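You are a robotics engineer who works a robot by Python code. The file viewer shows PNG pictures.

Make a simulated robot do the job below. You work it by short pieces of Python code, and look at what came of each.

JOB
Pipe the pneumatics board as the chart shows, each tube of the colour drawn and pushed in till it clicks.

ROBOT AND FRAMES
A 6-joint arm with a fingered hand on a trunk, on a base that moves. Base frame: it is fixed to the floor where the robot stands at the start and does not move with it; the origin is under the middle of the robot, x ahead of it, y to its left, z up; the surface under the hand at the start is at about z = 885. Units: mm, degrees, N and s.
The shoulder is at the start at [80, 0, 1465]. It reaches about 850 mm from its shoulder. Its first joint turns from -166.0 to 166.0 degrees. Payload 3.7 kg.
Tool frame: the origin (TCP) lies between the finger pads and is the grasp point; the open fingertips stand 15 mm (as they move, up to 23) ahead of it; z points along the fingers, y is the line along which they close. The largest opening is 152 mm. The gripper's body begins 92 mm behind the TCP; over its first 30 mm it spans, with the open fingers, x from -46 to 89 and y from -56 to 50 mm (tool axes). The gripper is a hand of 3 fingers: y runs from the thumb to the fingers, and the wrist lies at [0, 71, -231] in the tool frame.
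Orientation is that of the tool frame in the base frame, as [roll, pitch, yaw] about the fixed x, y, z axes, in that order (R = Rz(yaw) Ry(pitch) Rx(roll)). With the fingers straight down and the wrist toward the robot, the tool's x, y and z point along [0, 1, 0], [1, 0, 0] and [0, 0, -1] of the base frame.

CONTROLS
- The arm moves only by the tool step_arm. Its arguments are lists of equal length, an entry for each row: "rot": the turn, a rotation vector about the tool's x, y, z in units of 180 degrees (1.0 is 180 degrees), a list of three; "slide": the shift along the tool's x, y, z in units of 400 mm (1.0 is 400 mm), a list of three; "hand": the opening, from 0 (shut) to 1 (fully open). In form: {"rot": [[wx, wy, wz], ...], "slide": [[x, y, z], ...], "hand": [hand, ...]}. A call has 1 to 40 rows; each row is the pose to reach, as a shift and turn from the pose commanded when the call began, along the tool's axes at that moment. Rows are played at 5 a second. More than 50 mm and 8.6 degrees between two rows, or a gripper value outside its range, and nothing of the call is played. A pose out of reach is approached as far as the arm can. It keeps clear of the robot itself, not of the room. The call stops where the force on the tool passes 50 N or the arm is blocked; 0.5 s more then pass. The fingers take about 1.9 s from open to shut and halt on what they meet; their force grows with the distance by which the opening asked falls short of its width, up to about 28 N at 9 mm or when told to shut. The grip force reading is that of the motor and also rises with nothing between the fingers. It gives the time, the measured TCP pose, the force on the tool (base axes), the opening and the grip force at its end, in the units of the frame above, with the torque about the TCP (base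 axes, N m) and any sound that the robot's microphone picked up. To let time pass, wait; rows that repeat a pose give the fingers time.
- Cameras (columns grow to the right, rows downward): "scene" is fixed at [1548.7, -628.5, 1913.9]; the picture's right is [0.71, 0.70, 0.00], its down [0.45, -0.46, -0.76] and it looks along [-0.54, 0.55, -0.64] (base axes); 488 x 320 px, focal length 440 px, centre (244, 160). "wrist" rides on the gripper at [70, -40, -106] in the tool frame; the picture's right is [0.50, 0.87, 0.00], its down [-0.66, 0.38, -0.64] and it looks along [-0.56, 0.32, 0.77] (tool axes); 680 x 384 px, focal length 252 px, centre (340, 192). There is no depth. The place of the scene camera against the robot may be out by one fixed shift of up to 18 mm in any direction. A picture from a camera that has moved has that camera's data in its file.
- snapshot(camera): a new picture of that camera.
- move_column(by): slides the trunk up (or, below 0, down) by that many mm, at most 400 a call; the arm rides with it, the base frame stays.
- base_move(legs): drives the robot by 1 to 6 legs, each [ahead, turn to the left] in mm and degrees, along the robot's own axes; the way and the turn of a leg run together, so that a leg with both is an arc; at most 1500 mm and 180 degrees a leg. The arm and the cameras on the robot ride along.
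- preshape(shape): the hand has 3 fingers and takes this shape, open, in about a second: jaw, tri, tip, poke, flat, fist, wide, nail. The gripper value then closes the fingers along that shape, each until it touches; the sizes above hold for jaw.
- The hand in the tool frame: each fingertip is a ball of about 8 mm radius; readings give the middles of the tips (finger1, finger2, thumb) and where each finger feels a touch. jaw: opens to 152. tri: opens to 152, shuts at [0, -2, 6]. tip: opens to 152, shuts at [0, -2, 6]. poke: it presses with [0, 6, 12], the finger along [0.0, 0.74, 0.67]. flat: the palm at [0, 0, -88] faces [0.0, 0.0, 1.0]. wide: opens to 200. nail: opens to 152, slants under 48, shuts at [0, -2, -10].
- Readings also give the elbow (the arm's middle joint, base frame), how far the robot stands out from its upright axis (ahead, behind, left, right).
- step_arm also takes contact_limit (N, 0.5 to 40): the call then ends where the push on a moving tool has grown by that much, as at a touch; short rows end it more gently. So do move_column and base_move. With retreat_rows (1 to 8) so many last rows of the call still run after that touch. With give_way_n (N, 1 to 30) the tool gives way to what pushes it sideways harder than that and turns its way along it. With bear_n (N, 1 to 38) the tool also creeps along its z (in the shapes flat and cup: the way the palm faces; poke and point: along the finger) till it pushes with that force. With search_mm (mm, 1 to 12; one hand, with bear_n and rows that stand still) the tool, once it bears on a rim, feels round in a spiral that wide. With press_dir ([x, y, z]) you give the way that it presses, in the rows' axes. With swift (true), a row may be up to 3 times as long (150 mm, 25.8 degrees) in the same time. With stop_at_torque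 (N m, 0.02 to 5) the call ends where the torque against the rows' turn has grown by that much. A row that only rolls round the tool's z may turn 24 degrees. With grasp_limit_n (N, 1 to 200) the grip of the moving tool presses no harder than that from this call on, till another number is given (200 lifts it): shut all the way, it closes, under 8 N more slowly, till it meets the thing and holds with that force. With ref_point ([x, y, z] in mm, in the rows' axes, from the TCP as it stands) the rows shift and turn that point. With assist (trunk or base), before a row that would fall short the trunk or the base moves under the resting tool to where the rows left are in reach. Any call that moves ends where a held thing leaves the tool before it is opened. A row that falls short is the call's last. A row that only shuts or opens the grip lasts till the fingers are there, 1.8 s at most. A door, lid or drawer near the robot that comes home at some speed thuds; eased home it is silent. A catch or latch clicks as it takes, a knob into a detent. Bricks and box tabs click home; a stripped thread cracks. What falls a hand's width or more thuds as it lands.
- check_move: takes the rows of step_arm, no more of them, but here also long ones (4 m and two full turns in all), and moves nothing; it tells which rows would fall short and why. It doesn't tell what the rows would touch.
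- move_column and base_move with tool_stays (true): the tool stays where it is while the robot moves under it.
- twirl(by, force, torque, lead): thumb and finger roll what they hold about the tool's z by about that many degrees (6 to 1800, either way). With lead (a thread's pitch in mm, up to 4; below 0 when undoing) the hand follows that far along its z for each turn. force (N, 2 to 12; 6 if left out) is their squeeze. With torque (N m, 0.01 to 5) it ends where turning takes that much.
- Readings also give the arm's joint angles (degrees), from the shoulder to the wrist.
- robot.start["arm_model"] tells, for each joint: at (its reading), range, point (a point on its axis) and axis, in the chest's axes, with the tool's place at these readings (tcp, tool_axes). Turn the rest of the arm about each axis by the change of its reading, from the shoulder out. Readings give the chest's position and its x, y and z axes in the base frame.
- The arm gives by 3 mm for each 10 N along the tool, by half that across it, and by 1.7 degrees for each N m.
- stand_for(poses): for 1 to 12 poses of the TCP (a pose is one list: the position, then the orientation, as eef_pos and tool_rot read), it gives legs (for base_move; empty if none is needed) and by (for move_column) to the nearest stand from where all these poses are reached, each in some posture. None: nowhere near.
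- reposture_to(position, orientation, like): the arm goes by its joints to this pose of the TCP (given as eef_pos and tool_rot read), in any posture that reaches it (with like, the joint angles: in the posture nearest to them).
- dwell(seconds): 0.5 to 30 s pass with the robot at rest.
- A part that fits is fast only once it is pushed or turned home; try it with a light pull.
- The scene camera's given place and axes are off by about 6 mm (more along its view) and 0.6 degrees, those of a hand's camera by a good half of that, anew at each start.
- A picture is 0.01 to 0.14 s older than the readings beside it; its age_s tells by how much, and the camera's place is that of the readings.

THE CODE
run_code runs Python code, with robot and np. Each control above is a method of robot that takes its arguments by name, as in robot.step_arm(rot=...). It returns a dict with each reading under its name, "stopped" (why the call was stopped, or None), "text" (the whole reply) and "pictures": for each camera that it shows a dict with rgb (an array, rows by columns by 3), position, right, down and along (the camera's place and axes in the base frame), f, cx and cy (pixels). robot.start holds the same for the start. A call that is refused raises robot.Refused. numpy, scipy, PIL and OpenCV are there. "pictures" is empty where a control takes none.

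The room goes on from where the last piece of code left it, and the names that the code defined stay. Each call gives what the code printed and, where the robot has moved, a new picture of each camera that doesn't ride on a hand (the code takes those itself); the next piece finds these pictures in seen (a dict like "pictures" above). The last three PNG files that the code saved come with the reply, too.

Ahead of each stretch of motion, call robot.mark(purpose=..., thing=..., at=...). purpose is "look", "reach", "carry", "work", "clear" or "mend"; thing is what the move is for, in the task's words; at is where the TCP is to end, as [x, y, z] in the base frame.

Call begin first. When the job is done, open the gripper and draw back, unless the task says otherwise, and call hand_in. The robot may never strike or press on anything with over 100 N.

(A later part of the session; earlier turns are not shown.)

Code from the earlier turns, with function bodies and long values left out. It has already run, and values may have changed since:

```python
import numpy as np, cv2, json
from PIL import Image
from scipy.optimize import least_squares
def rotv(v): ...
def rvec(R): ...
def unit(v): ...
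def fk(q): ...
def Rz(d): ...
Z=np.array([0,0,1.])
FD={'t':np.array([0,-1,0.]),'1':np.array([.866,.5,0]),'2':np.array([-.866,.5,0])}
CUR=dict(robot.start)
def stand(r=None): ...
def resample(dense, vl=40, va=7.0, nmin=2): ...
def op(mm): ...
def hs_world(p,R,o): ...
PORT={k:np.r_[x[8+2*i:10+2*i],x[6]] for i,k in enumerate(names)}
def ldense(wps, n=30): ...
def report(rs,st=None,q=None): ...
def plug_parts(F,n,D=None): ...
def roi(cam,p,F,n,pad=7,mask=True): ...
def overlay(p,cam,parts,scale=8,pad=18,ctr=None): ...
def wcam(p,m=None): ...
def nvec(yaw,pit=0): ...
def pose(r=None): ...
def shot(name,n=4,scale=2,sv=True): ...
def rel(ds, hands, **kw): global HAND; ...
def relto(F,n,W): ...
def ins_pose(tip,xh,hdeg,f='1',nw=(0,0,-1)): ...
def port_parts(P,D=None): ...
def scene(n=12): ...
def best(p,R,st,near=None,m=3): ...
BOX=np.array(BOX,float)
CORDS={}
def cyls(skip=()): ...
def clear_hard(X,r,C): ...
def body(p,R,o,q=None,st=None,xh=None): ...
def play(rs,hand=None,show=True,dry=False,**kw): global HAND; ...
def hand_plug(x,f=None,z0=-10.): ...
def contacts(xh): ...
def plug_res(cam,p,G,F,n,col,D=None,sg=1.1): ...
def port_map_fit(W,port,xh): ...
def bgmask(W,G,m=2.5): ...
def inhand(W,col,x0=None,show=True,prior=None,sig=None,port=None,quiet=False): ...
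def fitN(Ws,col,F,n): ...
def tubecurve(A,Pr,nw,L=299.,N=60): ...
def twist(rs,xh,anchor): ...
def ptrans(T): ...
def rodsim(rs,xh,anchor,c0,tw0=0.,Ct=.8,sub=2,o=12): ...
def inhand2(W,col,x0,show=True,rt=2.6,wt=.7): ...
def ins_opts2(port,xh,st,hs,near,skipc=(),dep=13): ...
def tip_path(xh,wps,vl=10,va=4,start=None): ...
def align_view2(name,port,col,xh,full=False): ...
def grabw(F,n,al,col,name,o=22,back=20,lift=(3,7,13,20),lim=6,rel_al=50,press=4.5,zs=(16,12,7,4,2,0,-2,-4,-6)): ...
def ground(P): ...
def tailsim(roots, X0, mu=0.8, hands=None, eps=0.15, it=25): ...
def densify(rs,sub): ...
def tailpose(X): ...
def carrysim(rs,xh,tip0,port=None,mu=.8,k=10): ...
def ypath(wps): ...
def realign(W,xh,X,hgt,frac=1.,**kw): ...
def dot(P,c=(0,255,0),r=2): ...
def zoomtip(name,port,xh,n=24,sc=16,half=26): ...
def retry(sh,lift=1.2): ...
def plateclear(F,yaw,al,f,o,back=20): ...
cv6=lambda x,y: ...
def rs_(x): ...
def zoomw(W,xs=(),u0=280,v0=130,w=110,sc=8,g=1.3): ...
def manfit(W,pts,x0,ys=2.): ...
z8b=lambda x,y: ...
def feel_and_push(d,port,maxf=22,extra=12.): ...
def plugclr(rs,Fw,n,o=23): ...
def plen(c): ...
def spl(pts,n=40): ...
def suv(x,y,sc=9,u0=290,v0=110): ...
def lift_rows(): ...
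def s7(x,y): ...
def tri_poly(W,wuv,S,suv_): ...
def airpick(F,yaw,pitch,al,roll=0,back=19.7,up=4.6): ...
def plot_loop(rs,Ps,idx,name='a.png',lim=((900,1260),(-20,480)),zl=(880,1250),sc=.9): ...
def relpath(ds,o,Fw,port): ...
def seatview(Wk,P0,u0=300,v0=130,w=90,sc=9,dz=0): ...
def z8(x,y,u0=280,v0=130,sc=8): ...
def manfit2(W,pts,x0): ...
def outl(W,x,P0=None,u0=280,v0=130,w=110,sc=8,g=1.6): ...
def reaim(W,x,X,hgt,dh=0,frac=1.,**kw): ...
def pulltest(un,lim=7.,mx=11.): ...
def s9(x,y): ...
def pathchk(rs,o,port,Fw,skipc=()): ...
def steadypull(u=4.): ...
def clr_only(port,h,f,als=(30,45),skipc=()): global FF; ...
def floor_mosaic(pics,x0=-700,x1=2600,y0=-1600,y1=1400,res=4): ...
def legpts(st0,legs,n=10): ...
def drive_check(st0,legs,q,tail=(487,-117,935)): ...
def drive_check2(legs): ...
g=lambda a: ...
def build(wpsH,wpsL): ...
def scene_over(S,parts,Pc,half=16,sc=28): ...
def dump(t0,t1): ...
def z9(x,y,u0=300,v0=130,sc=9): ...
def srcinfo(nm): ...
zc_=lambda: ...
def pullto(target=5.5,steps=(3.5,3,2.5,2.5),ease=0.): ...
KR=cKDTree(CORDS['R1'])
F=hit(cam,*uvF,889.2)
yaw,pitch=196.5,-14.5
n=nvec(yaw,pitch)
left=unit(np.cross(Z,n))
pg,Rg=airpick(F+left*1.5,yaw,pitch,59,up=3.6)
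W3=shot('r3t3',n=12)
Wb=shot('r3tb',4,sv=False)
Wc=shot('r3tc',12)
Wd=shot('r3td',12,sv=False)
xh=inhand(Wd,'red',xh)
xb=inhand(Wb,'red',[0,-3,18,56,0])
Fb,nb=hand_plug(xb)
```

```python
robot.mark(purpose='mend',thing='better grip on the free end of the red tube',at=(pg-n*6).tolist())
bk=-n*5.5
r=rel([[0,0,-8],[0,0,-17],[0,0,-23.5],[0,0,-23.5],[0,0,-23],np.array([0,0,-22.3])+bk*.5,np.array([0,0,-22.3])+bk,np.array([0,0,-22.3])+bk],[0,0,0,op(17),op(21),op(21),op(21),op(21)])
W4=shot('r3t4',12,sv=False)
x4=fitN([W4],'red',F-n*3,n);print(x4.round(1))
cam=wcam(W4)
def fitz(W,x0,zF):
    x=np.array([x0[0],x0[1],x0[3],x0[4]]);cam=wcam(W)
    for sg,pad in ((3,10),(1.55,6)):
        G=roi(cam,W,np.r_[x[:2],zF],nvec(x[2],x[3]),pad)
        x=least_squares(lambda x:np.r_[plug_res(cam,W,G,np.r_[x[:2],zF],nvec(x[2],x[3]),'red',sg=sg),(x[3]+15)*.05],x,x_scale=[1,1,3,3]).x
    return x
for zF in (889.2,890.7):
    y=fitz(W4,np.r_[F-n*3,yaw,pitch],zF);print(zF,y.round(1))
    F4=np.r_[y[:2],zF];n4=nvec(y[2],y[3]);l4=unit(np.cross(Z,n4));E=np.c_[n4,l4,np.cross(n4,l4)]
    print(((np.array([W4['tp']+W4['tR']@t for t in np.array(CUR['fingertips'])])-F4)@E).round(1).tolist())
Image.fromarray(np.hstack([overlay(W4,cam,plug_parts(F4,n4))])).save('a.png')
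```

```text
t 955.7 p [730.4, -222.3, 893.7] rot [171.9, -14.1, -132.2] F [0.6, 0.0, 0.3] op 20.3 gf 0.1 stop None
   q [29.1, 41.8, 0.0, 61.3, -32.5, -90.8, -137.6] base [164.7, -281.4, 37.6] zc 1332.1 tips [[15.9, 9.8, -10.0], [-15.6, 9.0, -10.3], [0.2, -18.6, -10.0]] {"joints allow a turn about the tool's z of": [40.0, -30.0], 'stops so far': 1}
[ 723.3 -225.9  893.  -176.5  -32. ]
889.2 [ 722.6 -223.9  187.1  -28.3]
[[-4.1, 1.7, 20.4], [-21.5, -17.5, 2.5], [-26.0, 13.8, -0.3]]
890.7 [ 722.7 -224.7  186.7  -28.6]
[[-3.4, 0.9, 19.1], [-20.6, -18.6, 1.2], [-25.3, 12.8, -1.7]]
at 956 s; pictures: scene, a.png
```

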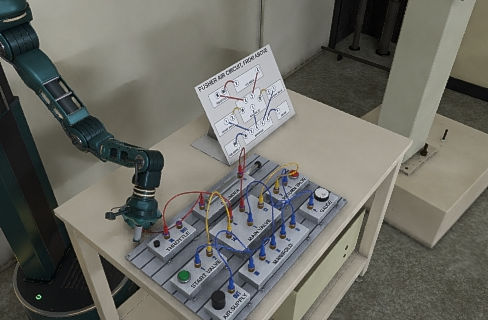

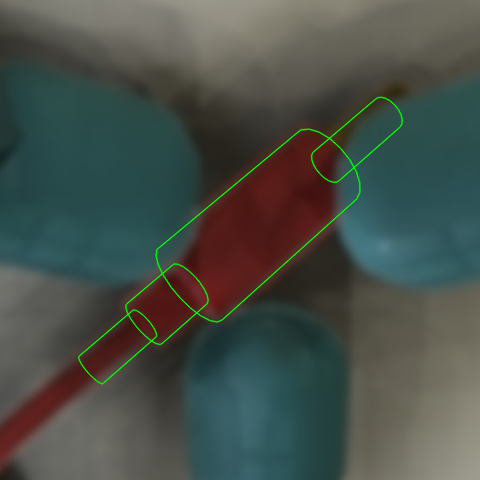

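```python
def fitzp(W,x0,zF,pt):
    x=np.array(x0,float);cam=wcam(W)
    for sg,pad in ((3,10),(1.55,6)):
        G=roi(cam,W,np.r_[x[:2],zF],nvec(x[2],pt),pad);G=G[bgmask(W,G)]
        x=least_squares(lambda x:plug_res(cam,W,G,np.r_[x[:2],zF],nvec(x[2],pt),'red',sg=sg),x,x_scale=[1,1,3]).x
    return x
ims=[]
for Wk in (W3,W4):
  for zF,pt in ((889.2,-15),(890.7,-15),(890.7,-19)):
    y=fitzp(Wk,[719,-224,196],zF,pt);F4=np.r_[y[:2],zF];n4=nvec(y[2],pt);l4=unit(np.cross(Z,n4));E=np.c_[n4,l4,np.cross(n4,l4)]
    print(zF,pt,y.round(1),((np.array([Wk['tp']+Wk['tR']@t for t in np.array(Wk['r']['fingertips'])])-F4)@E).round(1).tolist())
  ims.append(overlay(Wk,wcam(Wk),plug_parts(F4,n4)))
Image.fromarray(np.hstack(ims)).save('a.png')
Image.fromarray(np.hstack([zoomw(W3,u0=290,v0=140,w=90,sc=8,g=1.6),zoomw(W4,u0=290,v0=140,w=90,sc=8,g=1.6)])).save('b.png')
```

```text
889.2 -15 [ 717.6 -225.2  196. ] [[3.2, 1.6, 18.0], [-21.8, -15.9, 3.0], [-22.3, 17.4, 3.0]]
890.7 -15 [ 717.6 -226.2  196. ] [[3.4, 0.6, 16.5], [-21.6, -16.8, 1.5], [-22.2, 16.4, 1.5]]
890.7 -19 [ 717.6 -226.2  193.2] [[2.2, 1.0, 16.7], [-20.9, -17.8, 0.2], [-22.9, 15.4, -0.3]]
889.2 -15 [ 721.9 -224.   196.3] [[0.2, 0.8, 20.6], [-23.5, -14.5, 6.5], [-23.6, 17.3, 6.2]]
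890.7 -15 [ 722.  -224.9  196.3] [[0.5, -0.1, 19.2], [-23.2, -15.4, 5.0], [-23.4, 16.4, 4.7]]
890.7 -19 [ 722.1 -224.9  193.8] [[-0.7, 0.1, 19.2], [-22.7, -16.3, 3.7], [-24.2, 15.4, 2.9]]
at 956 s; pictures: a.png, b.png
```

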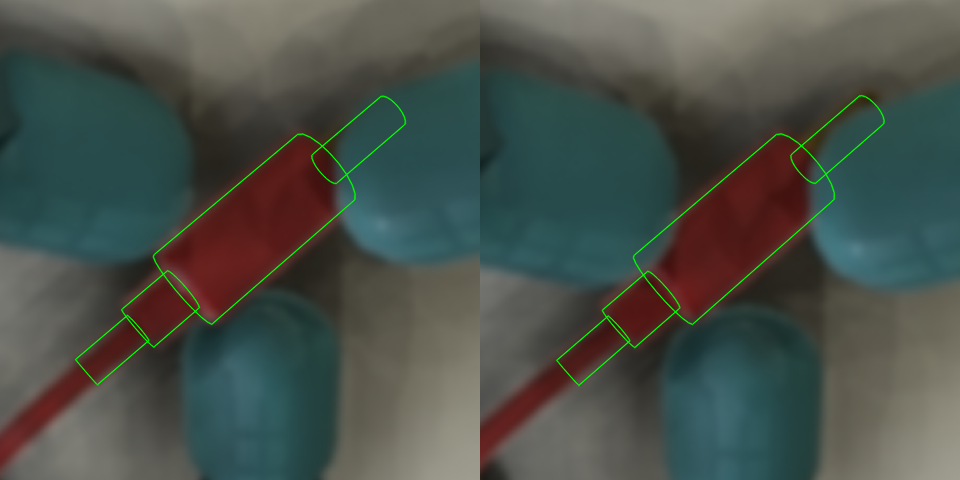

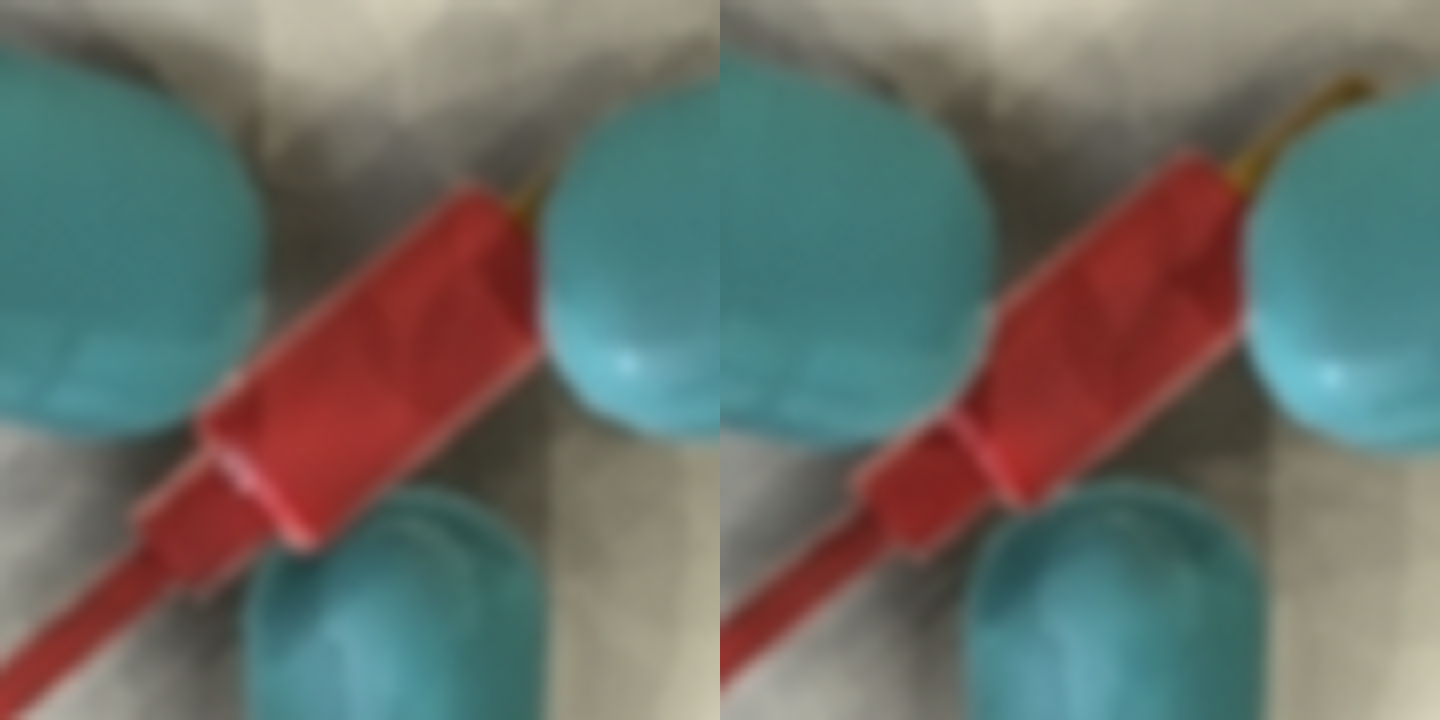

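```python
upv=np.cross(n,left);dd=-upv*1.2-n*1.0
r=rel([dd,dd,dd,dd,dd],[op(21),op(21),0,0,0],grasp_limit_n=6)
Wb=shot('r3tb2',8,sv=False);xb=inhand(Wb,'red',[0,-3,20,54,0]);contacts(xb)
```

```text
t 957.4 p [731.0, -221.5, 893.5] rot [171.9, -14.0, -132.2] F [0.1, -0.8, 0.9] op 11.6 gf 2.8 stop None
   q [29.1, 42.0, 0.0, 60.7, -32.5, -90.5, -137.3] base [164.7, -281.4, 37.6] zc 1332.1 tips [[9.7, 6.2, -11.8], [-12.0, 6.7, -9.5], [0.4, -13.7, -9.5]] {'mean force': [-0.02, -0.05, 0.35], 'touch': [None, [-9.6, 0.5, -4.6], [-4.9, -9.2, -4.4]], "joints allow a turn about the tool's z of": [40.0, -30.0], 'stops so far': 1}
in hand [-0.3 -4.6 21.9 57.  -0.1] tip [16.6  9.1 12.3]
 tips(along,lat,up) [[-7.3, 0.9, 16.1], [-21.6, 12.1, 4.1], [-21.2, -11.7, 4.4]] touch [None, [-19.8, 5.6, -0.6], [-20.4, -5.2, -1.1]]
at 957 s; pictures: scene, a.png
```

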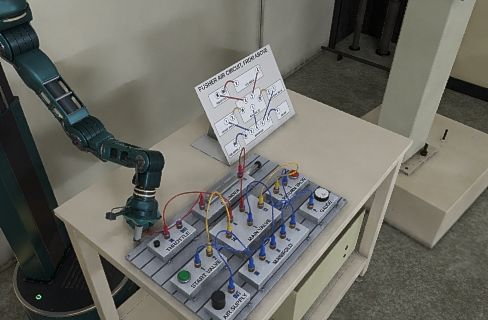

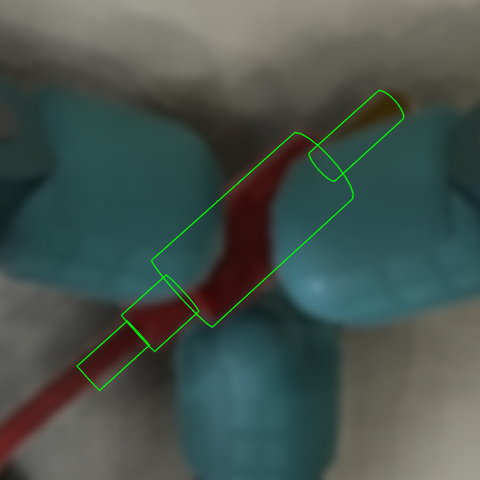

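```python
robot.mark(purpose='carry',thing='free end of the red tube to the throttle OUT port',at=[828,-143,975])
r=rel([[0,0,z] for z in (0,2,6,12,20)],[0]*5,grasp_limit_n=13)
Wc=shot('r3tc2',12);xh=inhand(Wc,'red',xb);contacts(xh)
```

```text
t 958.9 p [731.2, -222.1, 913.5] rot [171.9, -14.0, -132.2] F [0.2, 0.6, 0.1] op 10.5 gf 5.6 stop None
   q [29.1, 42.5, 0.0, 64.1, -32.6, -93.8, -139.4] base [164.7, -281.4, 37.6] zc 1332.1 tips [[7.1, 4.0, -12.8], [-12.0, 6.7, -9.5], [0.4, -13.7, -9.5]] {'touch': [[0.7, 1.3, -5.8], [-9.7, 0.2, -3.1], [-5.3, -8.8, -3.4]], "joints allow a turn about the tool's z of": [40.0, -30.0], 'stops so far': 1}
in hand [-0.3 -4.7 21.8 58.3  0.2] tip [16.8  9.4 11.8]
 tips(along,lat,up) [[-10.4, 0.2, 15.1], [-21.5, 12.1, 4.3], [-21.2, -11.7, 4.6]] touch [[-12.6, 1.1, 5.5], [-19.3, 5.3, -1.8], [-20.0, -4.6, -1.9]]
at 959 s; pictures: scene, r3tc2.png, a.png
```

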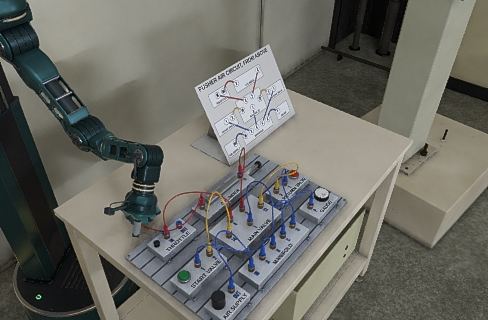

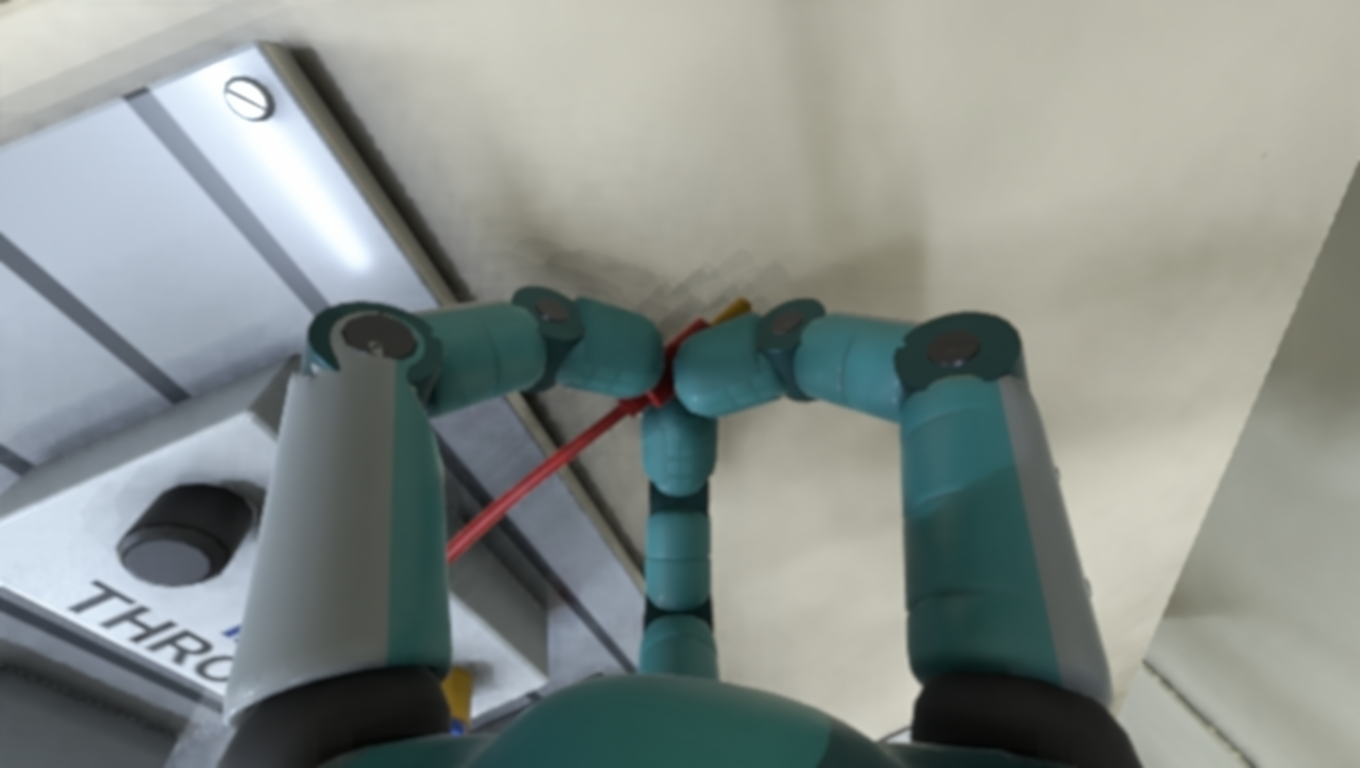

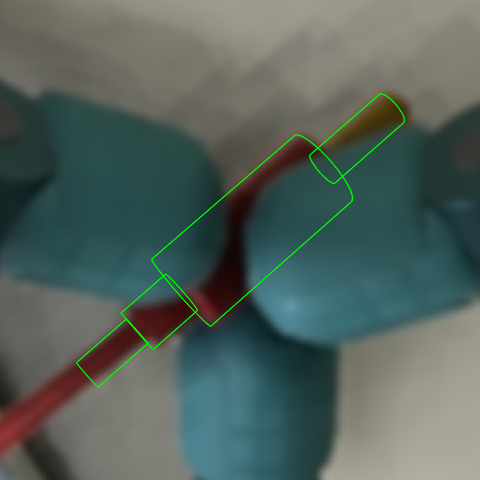

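```python
p0,R0=pose();Fh,nh=hand_plug(xh);print(p0+R0@(Fh-31*nh),R0@nh)
xa=np.array([-.2,-3.5,21.5,50,0.])
Pt=PORT['thOUT'];HH=-20;eh=Rz(HH)@[1,0,0]
p3,R3_=ins_pose(Pt-eh*48+[0,0,26],xa,HH);p4,R4_=ins_pose(Pt+[0,0,12],xa,HH)
wv=rvec(R3_@R0.T);print(np.degrees(np.linalg.norm(wv)),p3,p4)
def cpath(ctrl,N=41):
    out=[]
    for s in np.linspace(0,1,N):
        p=(1-s)**3*p0+3*(1-s)**2*s*ctrl[0]+3*(1-s)*s*s*ctrl[1]+s**3*p3
        u=np.clip(s*1.08,0,1);out.append((p,rotv(wv*u)@R0))
    return out
D=cpath([p0+[0,8,55],p3-eh*30+[0,-12,16]])
rs=resample(D,25,7);report(rs)
C=cyls();o=[]
for pp,RR in rs:
    X_,r_=body(pp,RR,11,xh=xa);c=clear_hard(X_,r_,C);o.append((int(c.min()),int(c.argmin()),int((KR.query(X_)[0]-r_).min())))
print(o)
c0=spl([[824,-47,974],[832,-55,995],[852,-80,995],[862,-120,972],[848,-160,947],[815,-188,932],[785,-205,927],p0+R0@(Fh-31*nh)]);print(plen(c0))
rs_all=[(p0,R0)]+rs+resample(ldense([(p3,R3_),(p4,R4_)]),16,7)
sim=rodsim(rs_all,xa,'cyA',c0,sub=1)
print([(round(s[1]),round(s[2]),int(KR.query(s[0])[0].min())) for s in sim])
CORDS.pop('R3')
idx=[0,4,7,10,len(rs),len(rs_all)-1]
plot_loop(rs_all,[s[0] for s in sim],idx,lim=((620,960),(-300,20)),zl=(880,1160),sc=.95)
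```

```text
[ 750.13030503 -217.7590247   918.5560698 ] [-0.92201143 -0.27706426 -0.27036731]
74.55651936682727 [ 788.59513924 -127.81428411  990.29365325] [ 833.70038503 -144.23125099  976.29365325]
rows 13 err 0.0 margin 19.0 J4min 68.0 |J6|min 91.0 dq 9 elbow z 1049 chart 130 qend [  7.  30.   0.  81. -75. -91. -68.]
[(23, 33, 29), (34, 33, 40), (45, 33, 42), (54, 33, 39), (63, 33, 35), (70, 33, 34), (74, 2, 32), (72, 33, 29), (67, 33, 26), (62, 33, 23), (56, 33, 20), (51, 33, 19), (45, 33, 15)]
274.81301060902916
[(-8, 3403, 15), (-9, 3857, 10), (-12, 4598, 7), (-15, 5104, 3), (-20, 5363, 6), (-24, 5369, 12), (-29, 5126, 18), (-33, 4648, 24), (-36, 3952, 31), (-36, 3065, 33), (-35, 2017, 30), (-31, 889, 27), (-26, 564, 25), (-21, 1022, 19), (-13, 1228, 13), (1, 1564, 4), (16, 1774, 15), (26, 1839, 24), (30, 1846, 27)]
at 959 s; pictures: a.png
```

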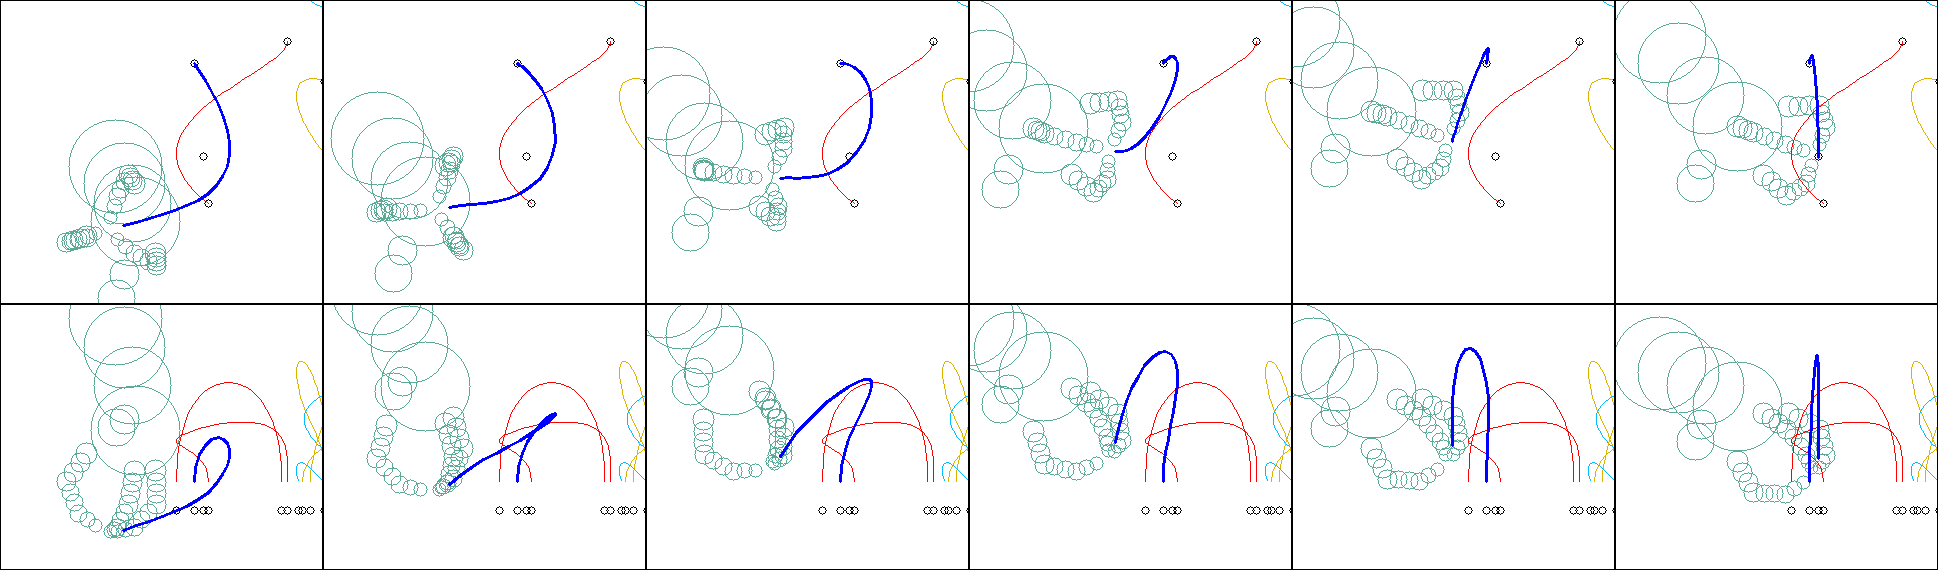

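```python
rs=resample(D,20,5.5)
r=play(rs,0,grasp_limit_n=14)
Wk=shot('thO1',12);xh=inhand(Wk,'red',xh);contacts(xh)
S=scene(16);crop=S['rgb'][130:270,100:280]
Image.fromarray(np.clip(cv2.resize(crop.astype(np.float32),None,fx=7,fy=7,interpolation=cv2.INTER_CUBIC)*1.25,0,255).astype(np.uint8)).save('b.png')
```

```text
rows 16 err 0.0 margin 19.0 J4min 67.0 |J6|min 91.0 dq 8 elbow z 1049 chart 130 qend [  7.  30.   0.  81. -75. -91. -68.]
t 962.6 p [789.6, -127.6, 989.2] rot [-149.5, 41.2, -158.4] F [0.5, -0.4, -0.2] op 9.1 gf 10.0 stop None
   q [7.3, 29.4, 0.0, 81.6, -74.8, -90.9, -68.6] base [164.7, -281.4, 37.6] zc 1332.1 tips [[6.2, 2.7, -14.9], [-12.3, 6.4, -8.9], [0.4, -13.7, -9.5]] {'touch': [[0.3, -0.4, -8.0], [-9.6, 0.1, -3.7], [-5.6, -9.2, -2.7]], "joints allow a turn about the tool's z of": [50.0, -90.0], 'stops so far': 1}
in hand [-0.2 -4.3 22.6 61.4 -0.8] tip [18.8 10.1 10.3]
 tips(along,lat,up) [[-12.9, -0.4, 15.2], [-22.7, 11.9, 3.1], [-21.8, -11.8, 4.1]] touch [[-15.5, -0.2, 5.9], [-20.8, 5.2, -1.9], [-21.2, -4.9, -3.3]]
at 963 s; pictures: scene, thO1.png, a.png, b.png
```

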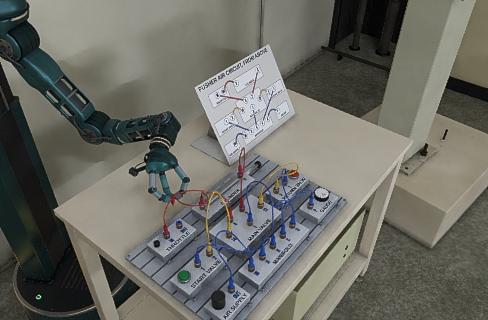

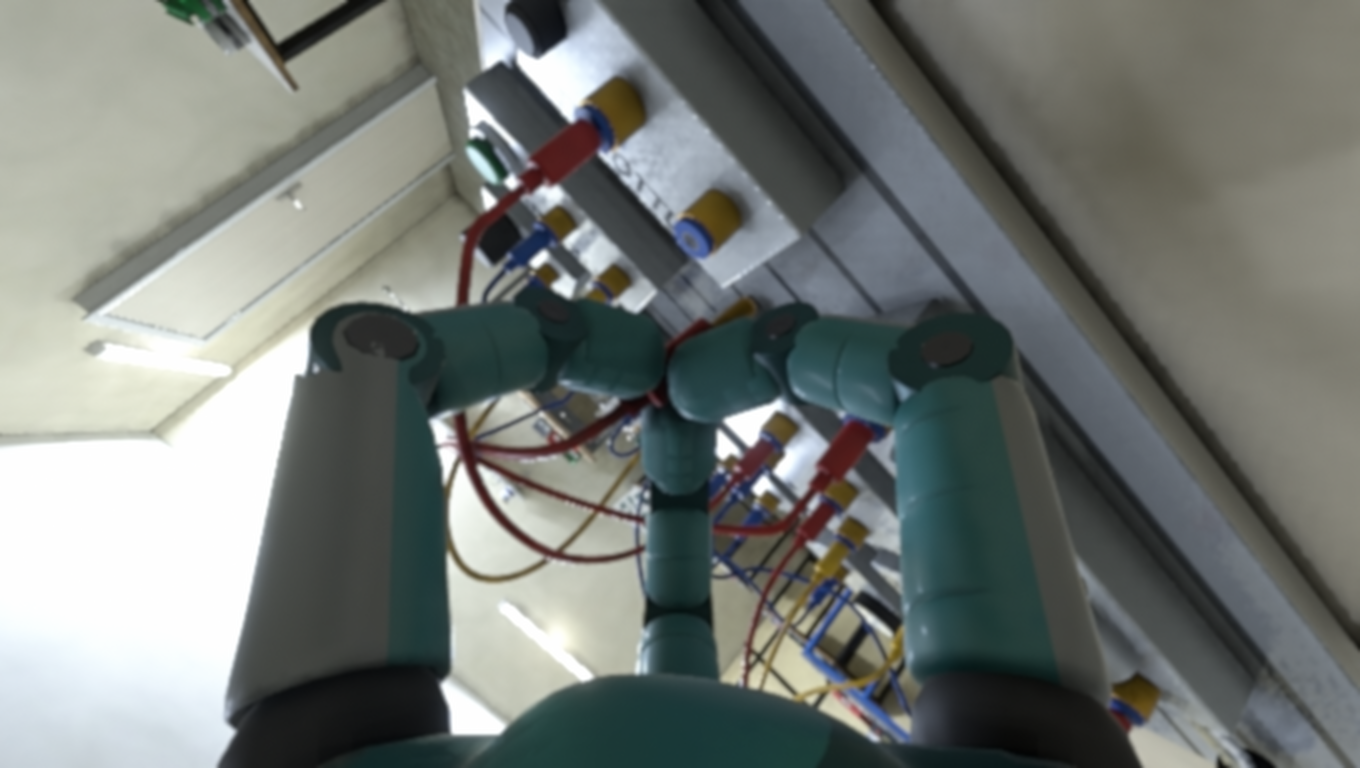

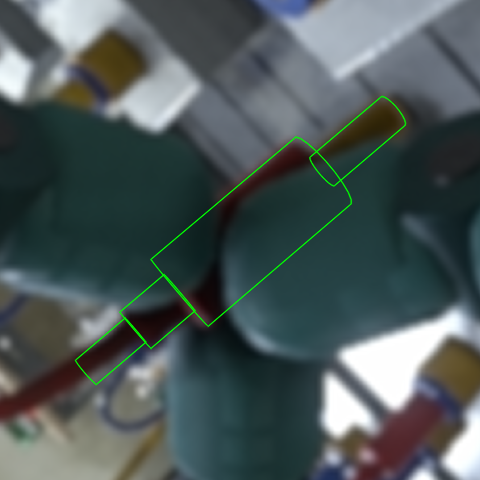

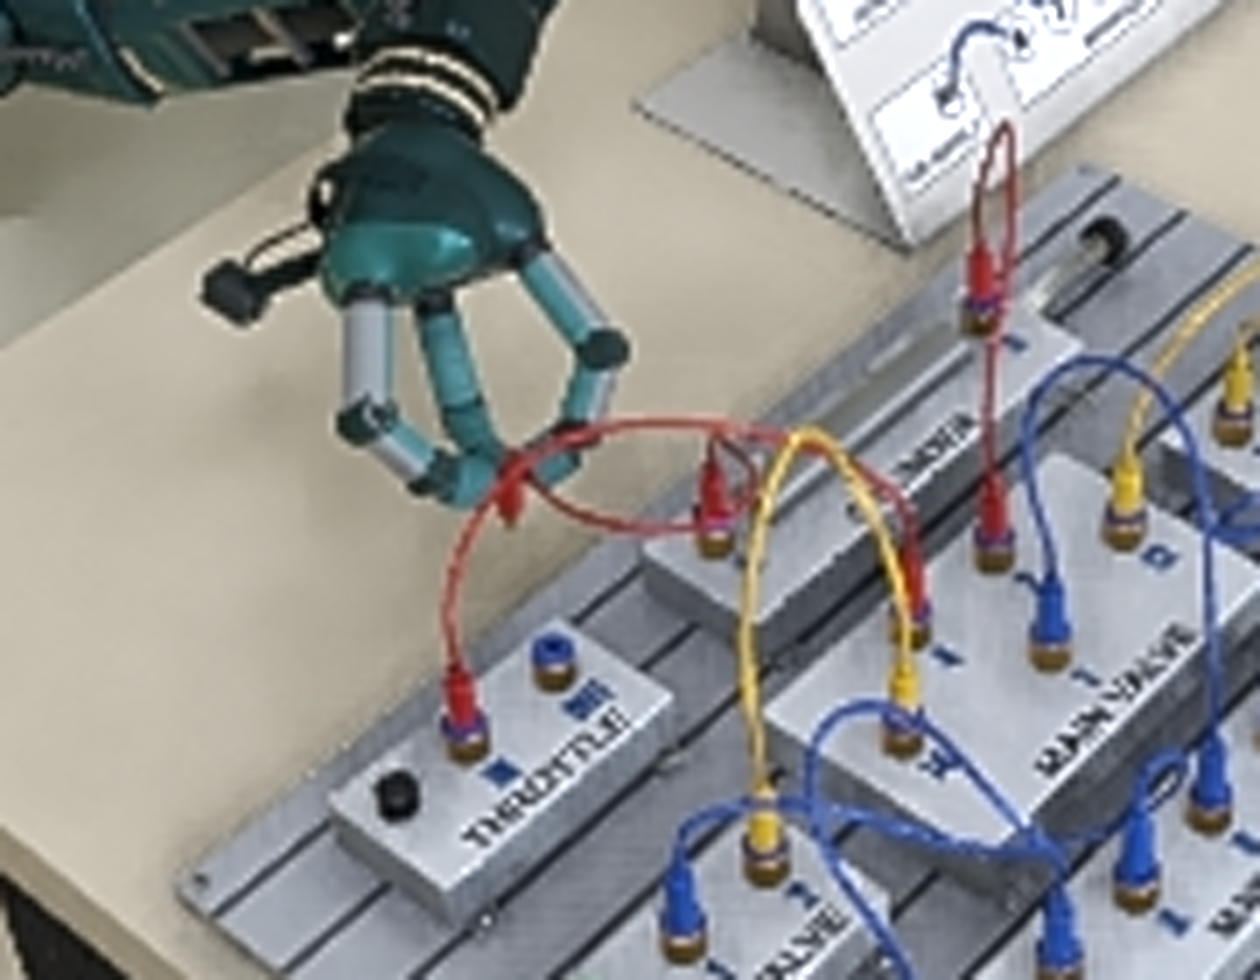

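```python
X,uv,rr=port_map_fit(Wk,'thOUT',xh);print(X,uv,rr)
C=cyls(skip=('thOUT',))
for h in (-25,-20,-10):
  for al in (54,58,61):
    x_=xh.copy();x_[3]=al;o=[]
    for dp in (0,7):
        p_,R_=ins_pose(X-[0,0,dp],x_,h);q=best(p_,R_,stand());X_,r_=hs_world(p_,R_,(12,0,12));c=clear_hard(X_,r_,C)
        o.append((int(c[:9].min()),int(c[9:18].min()),int(c[9:18].argmin()),int(c[27:].min()),q[[3,5,6]].round().astype(int).tolist()))
    print(h,al,o)
print(list(FD.keys()),BOX.round())
Image.fromarray(overlay(Wk,wcam(Wk),port_parts(X))).save('a.png')
```

```text
[ 833.40212769 -144.66149902  941.87232533] [345.15805721 120.87211526] 0.1389631195286384
-25 54 [(23, 17, 2, 63, [57, -89, -49]), (20, 10, 2, 59, [56, -88, -48])]
-25 58 [(24, 15, 2, 61, [56, -88, -44]), (21, 8, 2, 58, [54, -88, -43])]
-25 61 [(24, 13, 3, 60, [54, -88, -41]), (22, 7, 2, 57, [52, -88, -39])]
-20 54 [(21, 17, 2, 69, [65, -84, -54]), (18, 10, 2, 65, [63, -83, -52])]
-20 58 [(21, 15, 2, 67, [63, -83, -49]), (19, 8, 2, 64, [62, -83, -47])]
-20 61 [(22, 14, 2, 66, [62, -82, -45]), (19, 7, 2, 64, [60, -82, -43])]
-10 54 [(16, 18, 2, 81, [76, -73, -62]), (13, 11, 2, 76, [75, -73, -60])]
-10 58 [(17, 15, 2, 78, [75, -72, -56]), (14, 9, 2, 72, [73, -71, -55])]
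-10 61 [(17, 14, 2, 75, [74, -71, -52]), (14, 7, 2, 69, [72, -70, -50])]
['t', '1', '2'] [[[-537. -320.    0.]
  [ 200.  755.  884.]]

 [[-210. -300.    0.]
  [ 168.  300.  896.]]

 [[-178. -247.    0.]
  [-106. -115.  924.]]

 [[-178.  -66.    0.]
  [-108.  165.  924.]]

 [[ -76. -100.    0.]
  [  47.  100.  924.]]

 [[ -43. -286.    0.]
  [  28. -134.  924.]]

 [[ -45.  134.    0.]
  [  30.  283.  924.]]

 [[  76.  144.    0.]
  [ 148.  270.  924.]]

 [[  78. -150.    0.]
  [ 148.   96.  924.]]

 [[  78. -286.    0.]
  [ 148. -182.  924.]]

 [[-166.  -18.    0.]
  [-140.  122.  942.]]

 [[-166.  165.    0.]
  [-142.  250.  926.]]]
at 963 s; pictures: a.png
```

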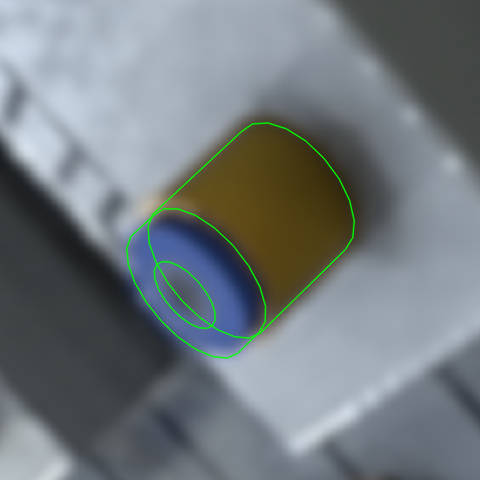

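```python
Xt=(X+PORT['thOUT'])/2;Xt[2]=942.2
xa=xh.copy();xa[3]=60;xa[4]=-.5
pA,RA=ins_pose(Xt+[0,0,7],xa,-20)
pM,RM=ins_pose(Xt-eh*16+[0,0,17],xa,-20)
RM=rotv(rvec(RA@pose()[1].T)*.7)@pose()[1];Fh,nh=hand_plug(xa);pM=Xt-eh*16+[0,0,17]-RM@(Fh+nh*12)
rs=tip_path(xa,[(pM,RM),(pA,RA)],9,3)
r=play(rs,0,contact_limit=6)
Wk=shot('thO2',16);xh=inhand(Wk,'red',xh);contacts(xh)
X2,uv,rr=port_map_fit(Wk,'thOUT',xh);Fh,nh=hand_plug(xh)
print(X2,Wk['tp']+Wk['tR']@(Fh+nh*12)-X2,Wk['tR']@nh)
Image.fromarray(np.hstack([outl(Wk,xh,X2,u0=310,v0=110,w=110),zoomw(Wk,u0=310,v0=110,g=1.6)])).save('b.png')
```

```text
rows 8 err 0.0 margin 25.0 J4min 64.0 |J6|min 83.0 dq 3 elbow z 1055 chart 131 qend [ 10.  33.   0.  64. -83. -83. -48.]
t 965.3 p [835.3, -144.0, 974.4] rot [-139.6, 49.0, -151.4] F [-0.7, 0.3, -0.3] op 6.6 gf 10.1 stop None
   q [10.3, 31.7, 0.0, 65.9, -82.6, -82.3, -49.2] base [164.7, -281.4, 37.6] zc 1332.1 tips [[3.8, 1.7, -15.1], [-11.2, 7.5, -10.1], [0.2, -12.6, -9.8]] {'touch': [[-2.2, -0.9, -9.1], [-8.6, 0.2, -3.7], [-3.9, -8.2, -5.2]], "joints allow a turn about the tool's z of": [240.0, -90.0], 'stops so far': 1}
in hand [ 0.  -5.2 22.5 64.  -0.4] tip [19.  10.7  9.8]
 tips(along,lat,up) [[-14.7, -0.4, 14.7], [-21.7, 12.1, 5.8], [-21.6, -11.0, 5.4]] touch [[-18.0, 0.3, 6.5], [-20.1, 4.5, -0.6], [-20.8, -5.2, 0.7]]
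[ 833.48328108 -145.18937423  941.89457767] [-1.67061185  0.26985074  7.0358895 ] [-0.06476033  0.02684059 -0.99752199]
at 966 s; pictures: scene, thO2.png, a.png, b.png
```

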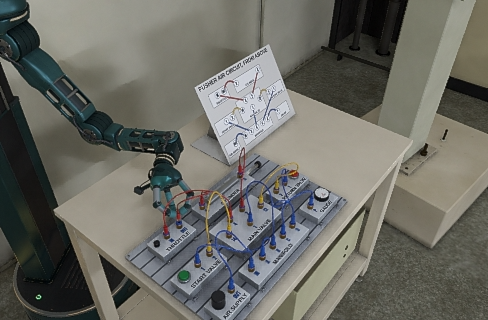

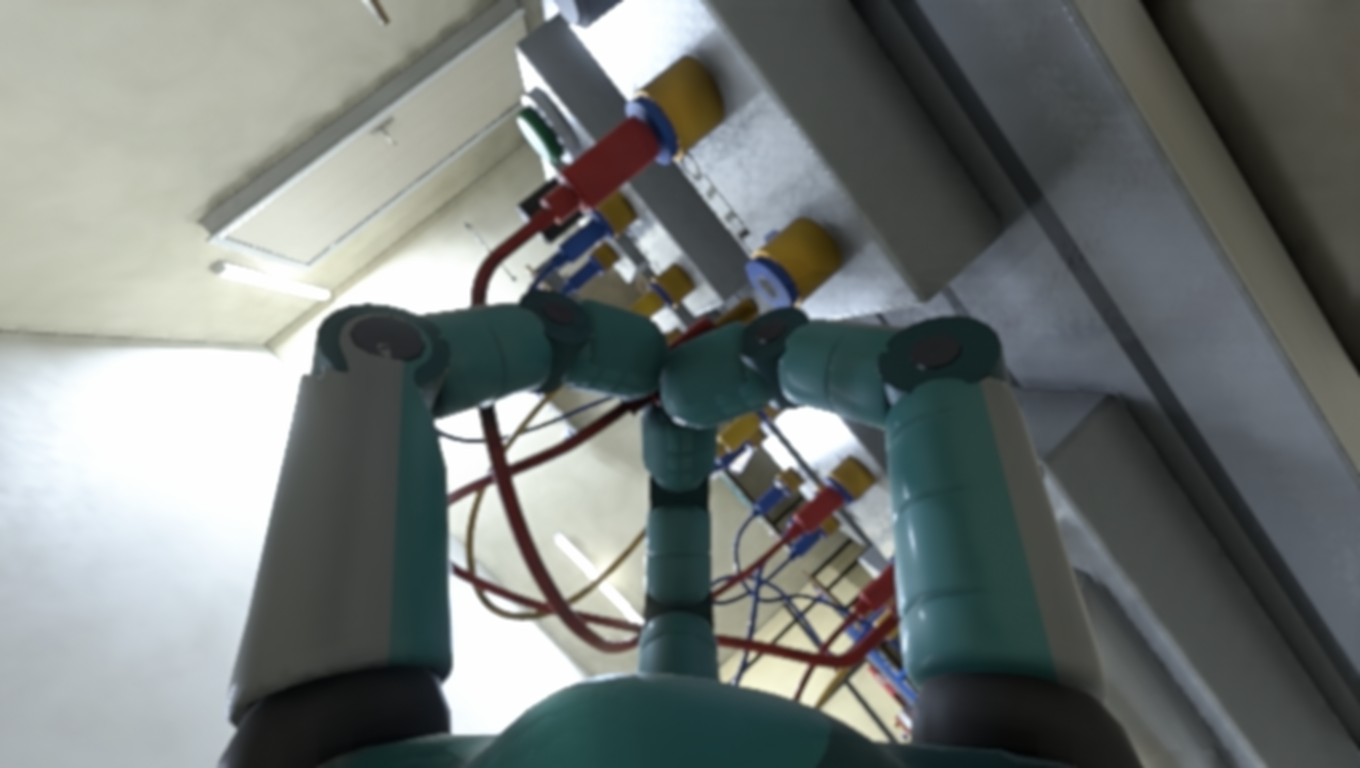

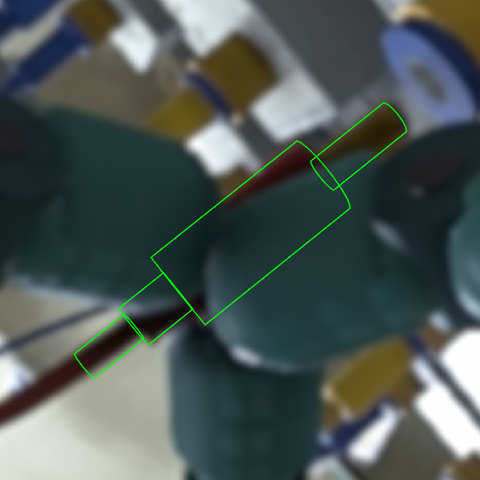

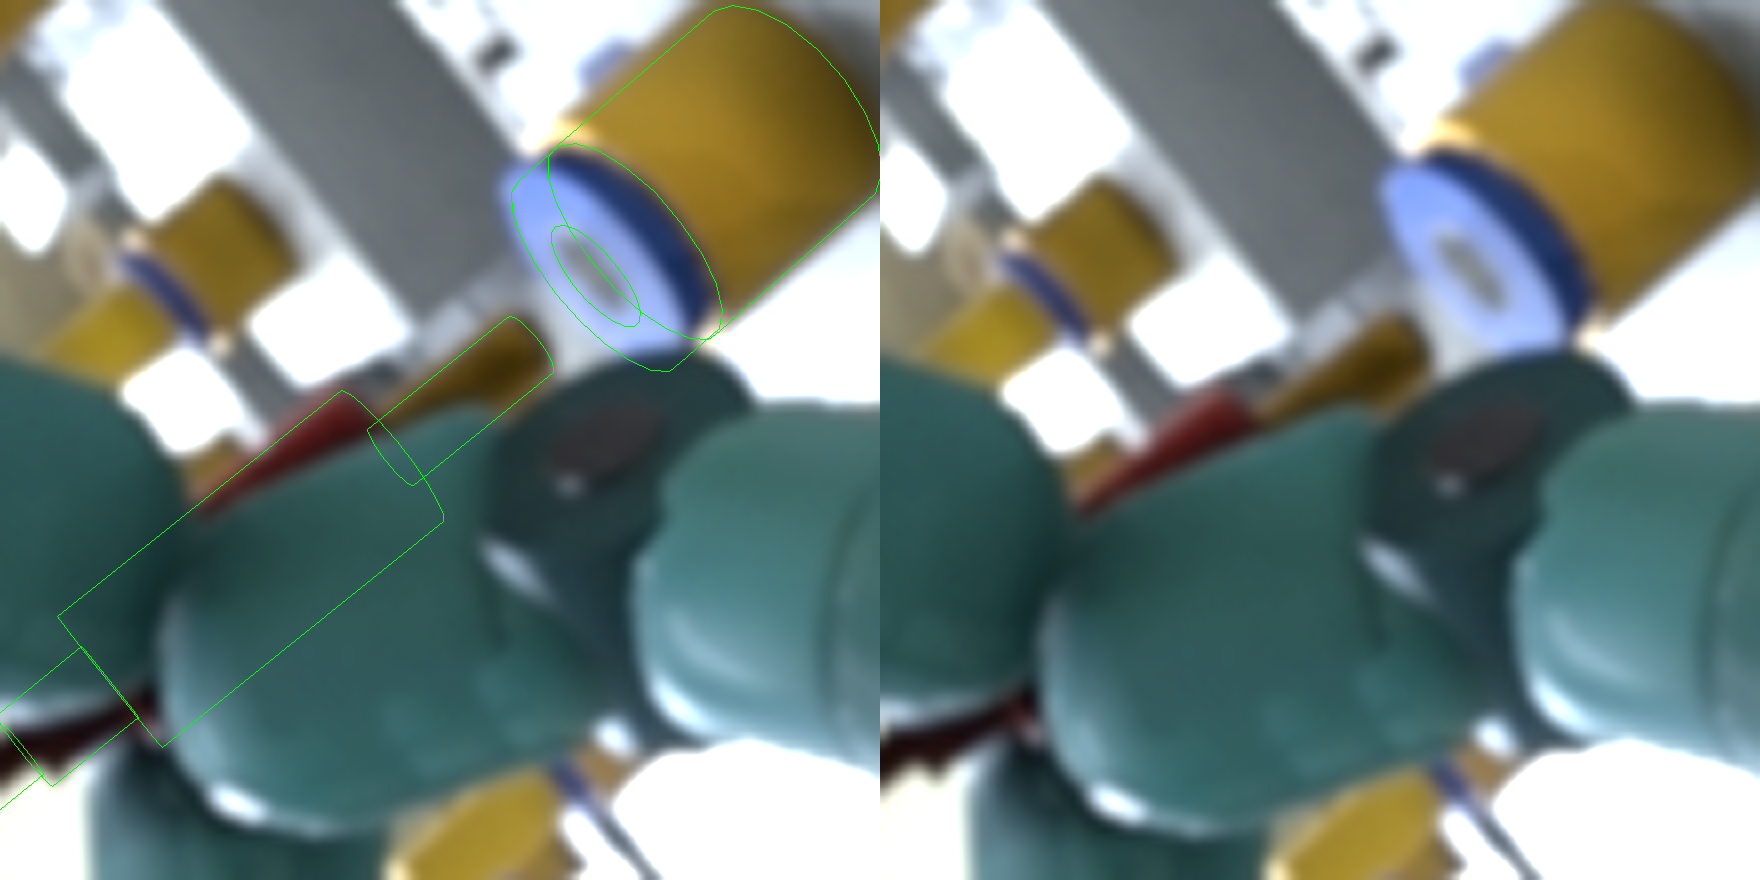

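```python
d=np.array([-1.7,.7,7.0])
robot.mark(purpose='work',thing='red tube end into the throttle OUT port',at=(pose()[0]-[d[0],d[1],d[2]+12]).tolist())
zA=zc_()-d[2]
zs=[2.5,5,7,9,11,13,14.5]
r=rel([[-d[0],-d[1],-z] for z in zs],[0]*len(zs),contact_limit=3.5)
print('depth',zA-zc_())
Wk=shot('thO3',16,sv=False);xh=inhand(Wk,'red',xh);contacts(xh)
X2,uv,rr=port_map_fit(Wk,'thOUT',xh);Fh,nh=hand_plug(xh)
print(X2,Wk['tp']+Wk['tR']@(Fh+nh*12)-X2,Wk['tR']@nh)
Image.fromarray(np.hstack([outl(Wk,xh,X2,u0=310,v0=110,w=110),zoomw(Wk,u0=310,v0=110,g=1.6)])).save('b.png')
```

```text
t 967.6 p [836.2, -144.3, 963.9] rot [-139.6, 49.0, -151.4] F [0.3, 0.5, 0.3] op 5.4 gf 13.9 stop stopped in row 7: the force on the tool changed by as much as was asked; the commanded pose now lies on the row's line, as far along as the tool got
   q [10.4, 32.0, 0.0, 63.1, -82.9, -81.8, -46.8] base [164.7, -281.4, 37.6] zc 1332.1 tips [[2.6, 2.5, -14.9], [-11.1, 6.4, -8.0], [-0.2, -11.8, -9.3]] {'touch': [[-1.5, -2.7, -8.9], [-8.6, 0.3, -4.1], [-2.4, -8.3, -6.0]], "joints allow a turn about the tool's z of": [240.0, -90.0], 'stops so far': 1, 'stopped in row 7': "the force on the tool changed by as much as was asked; the commanded pose now lies on the row's line, as far along as the tool got"}
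depth 3.3193794605996345
in hand [ 0.  -5.  21.9 64.1 -0.1] tip [18.5 10.6  9.3]
 tips(along,lat,up) [[-14.6, 0.9, 14.0], [-20.6, 11.1, 3.5], [-20.8, -10.1, 4.8]] touch [[-17.5, -1.6, 5.9], [-19.6, 4.6, -0.4], [-19.5, -6.0, 1.7]]
[ 834.92318789 -144.93713634  942.41228314] [ 0.14839722 -0.15188038 -3.03213965] [-0.06170128  0.03108611 -0.99759261]
at 968 s; pictures: scene, a.png, b.png
```

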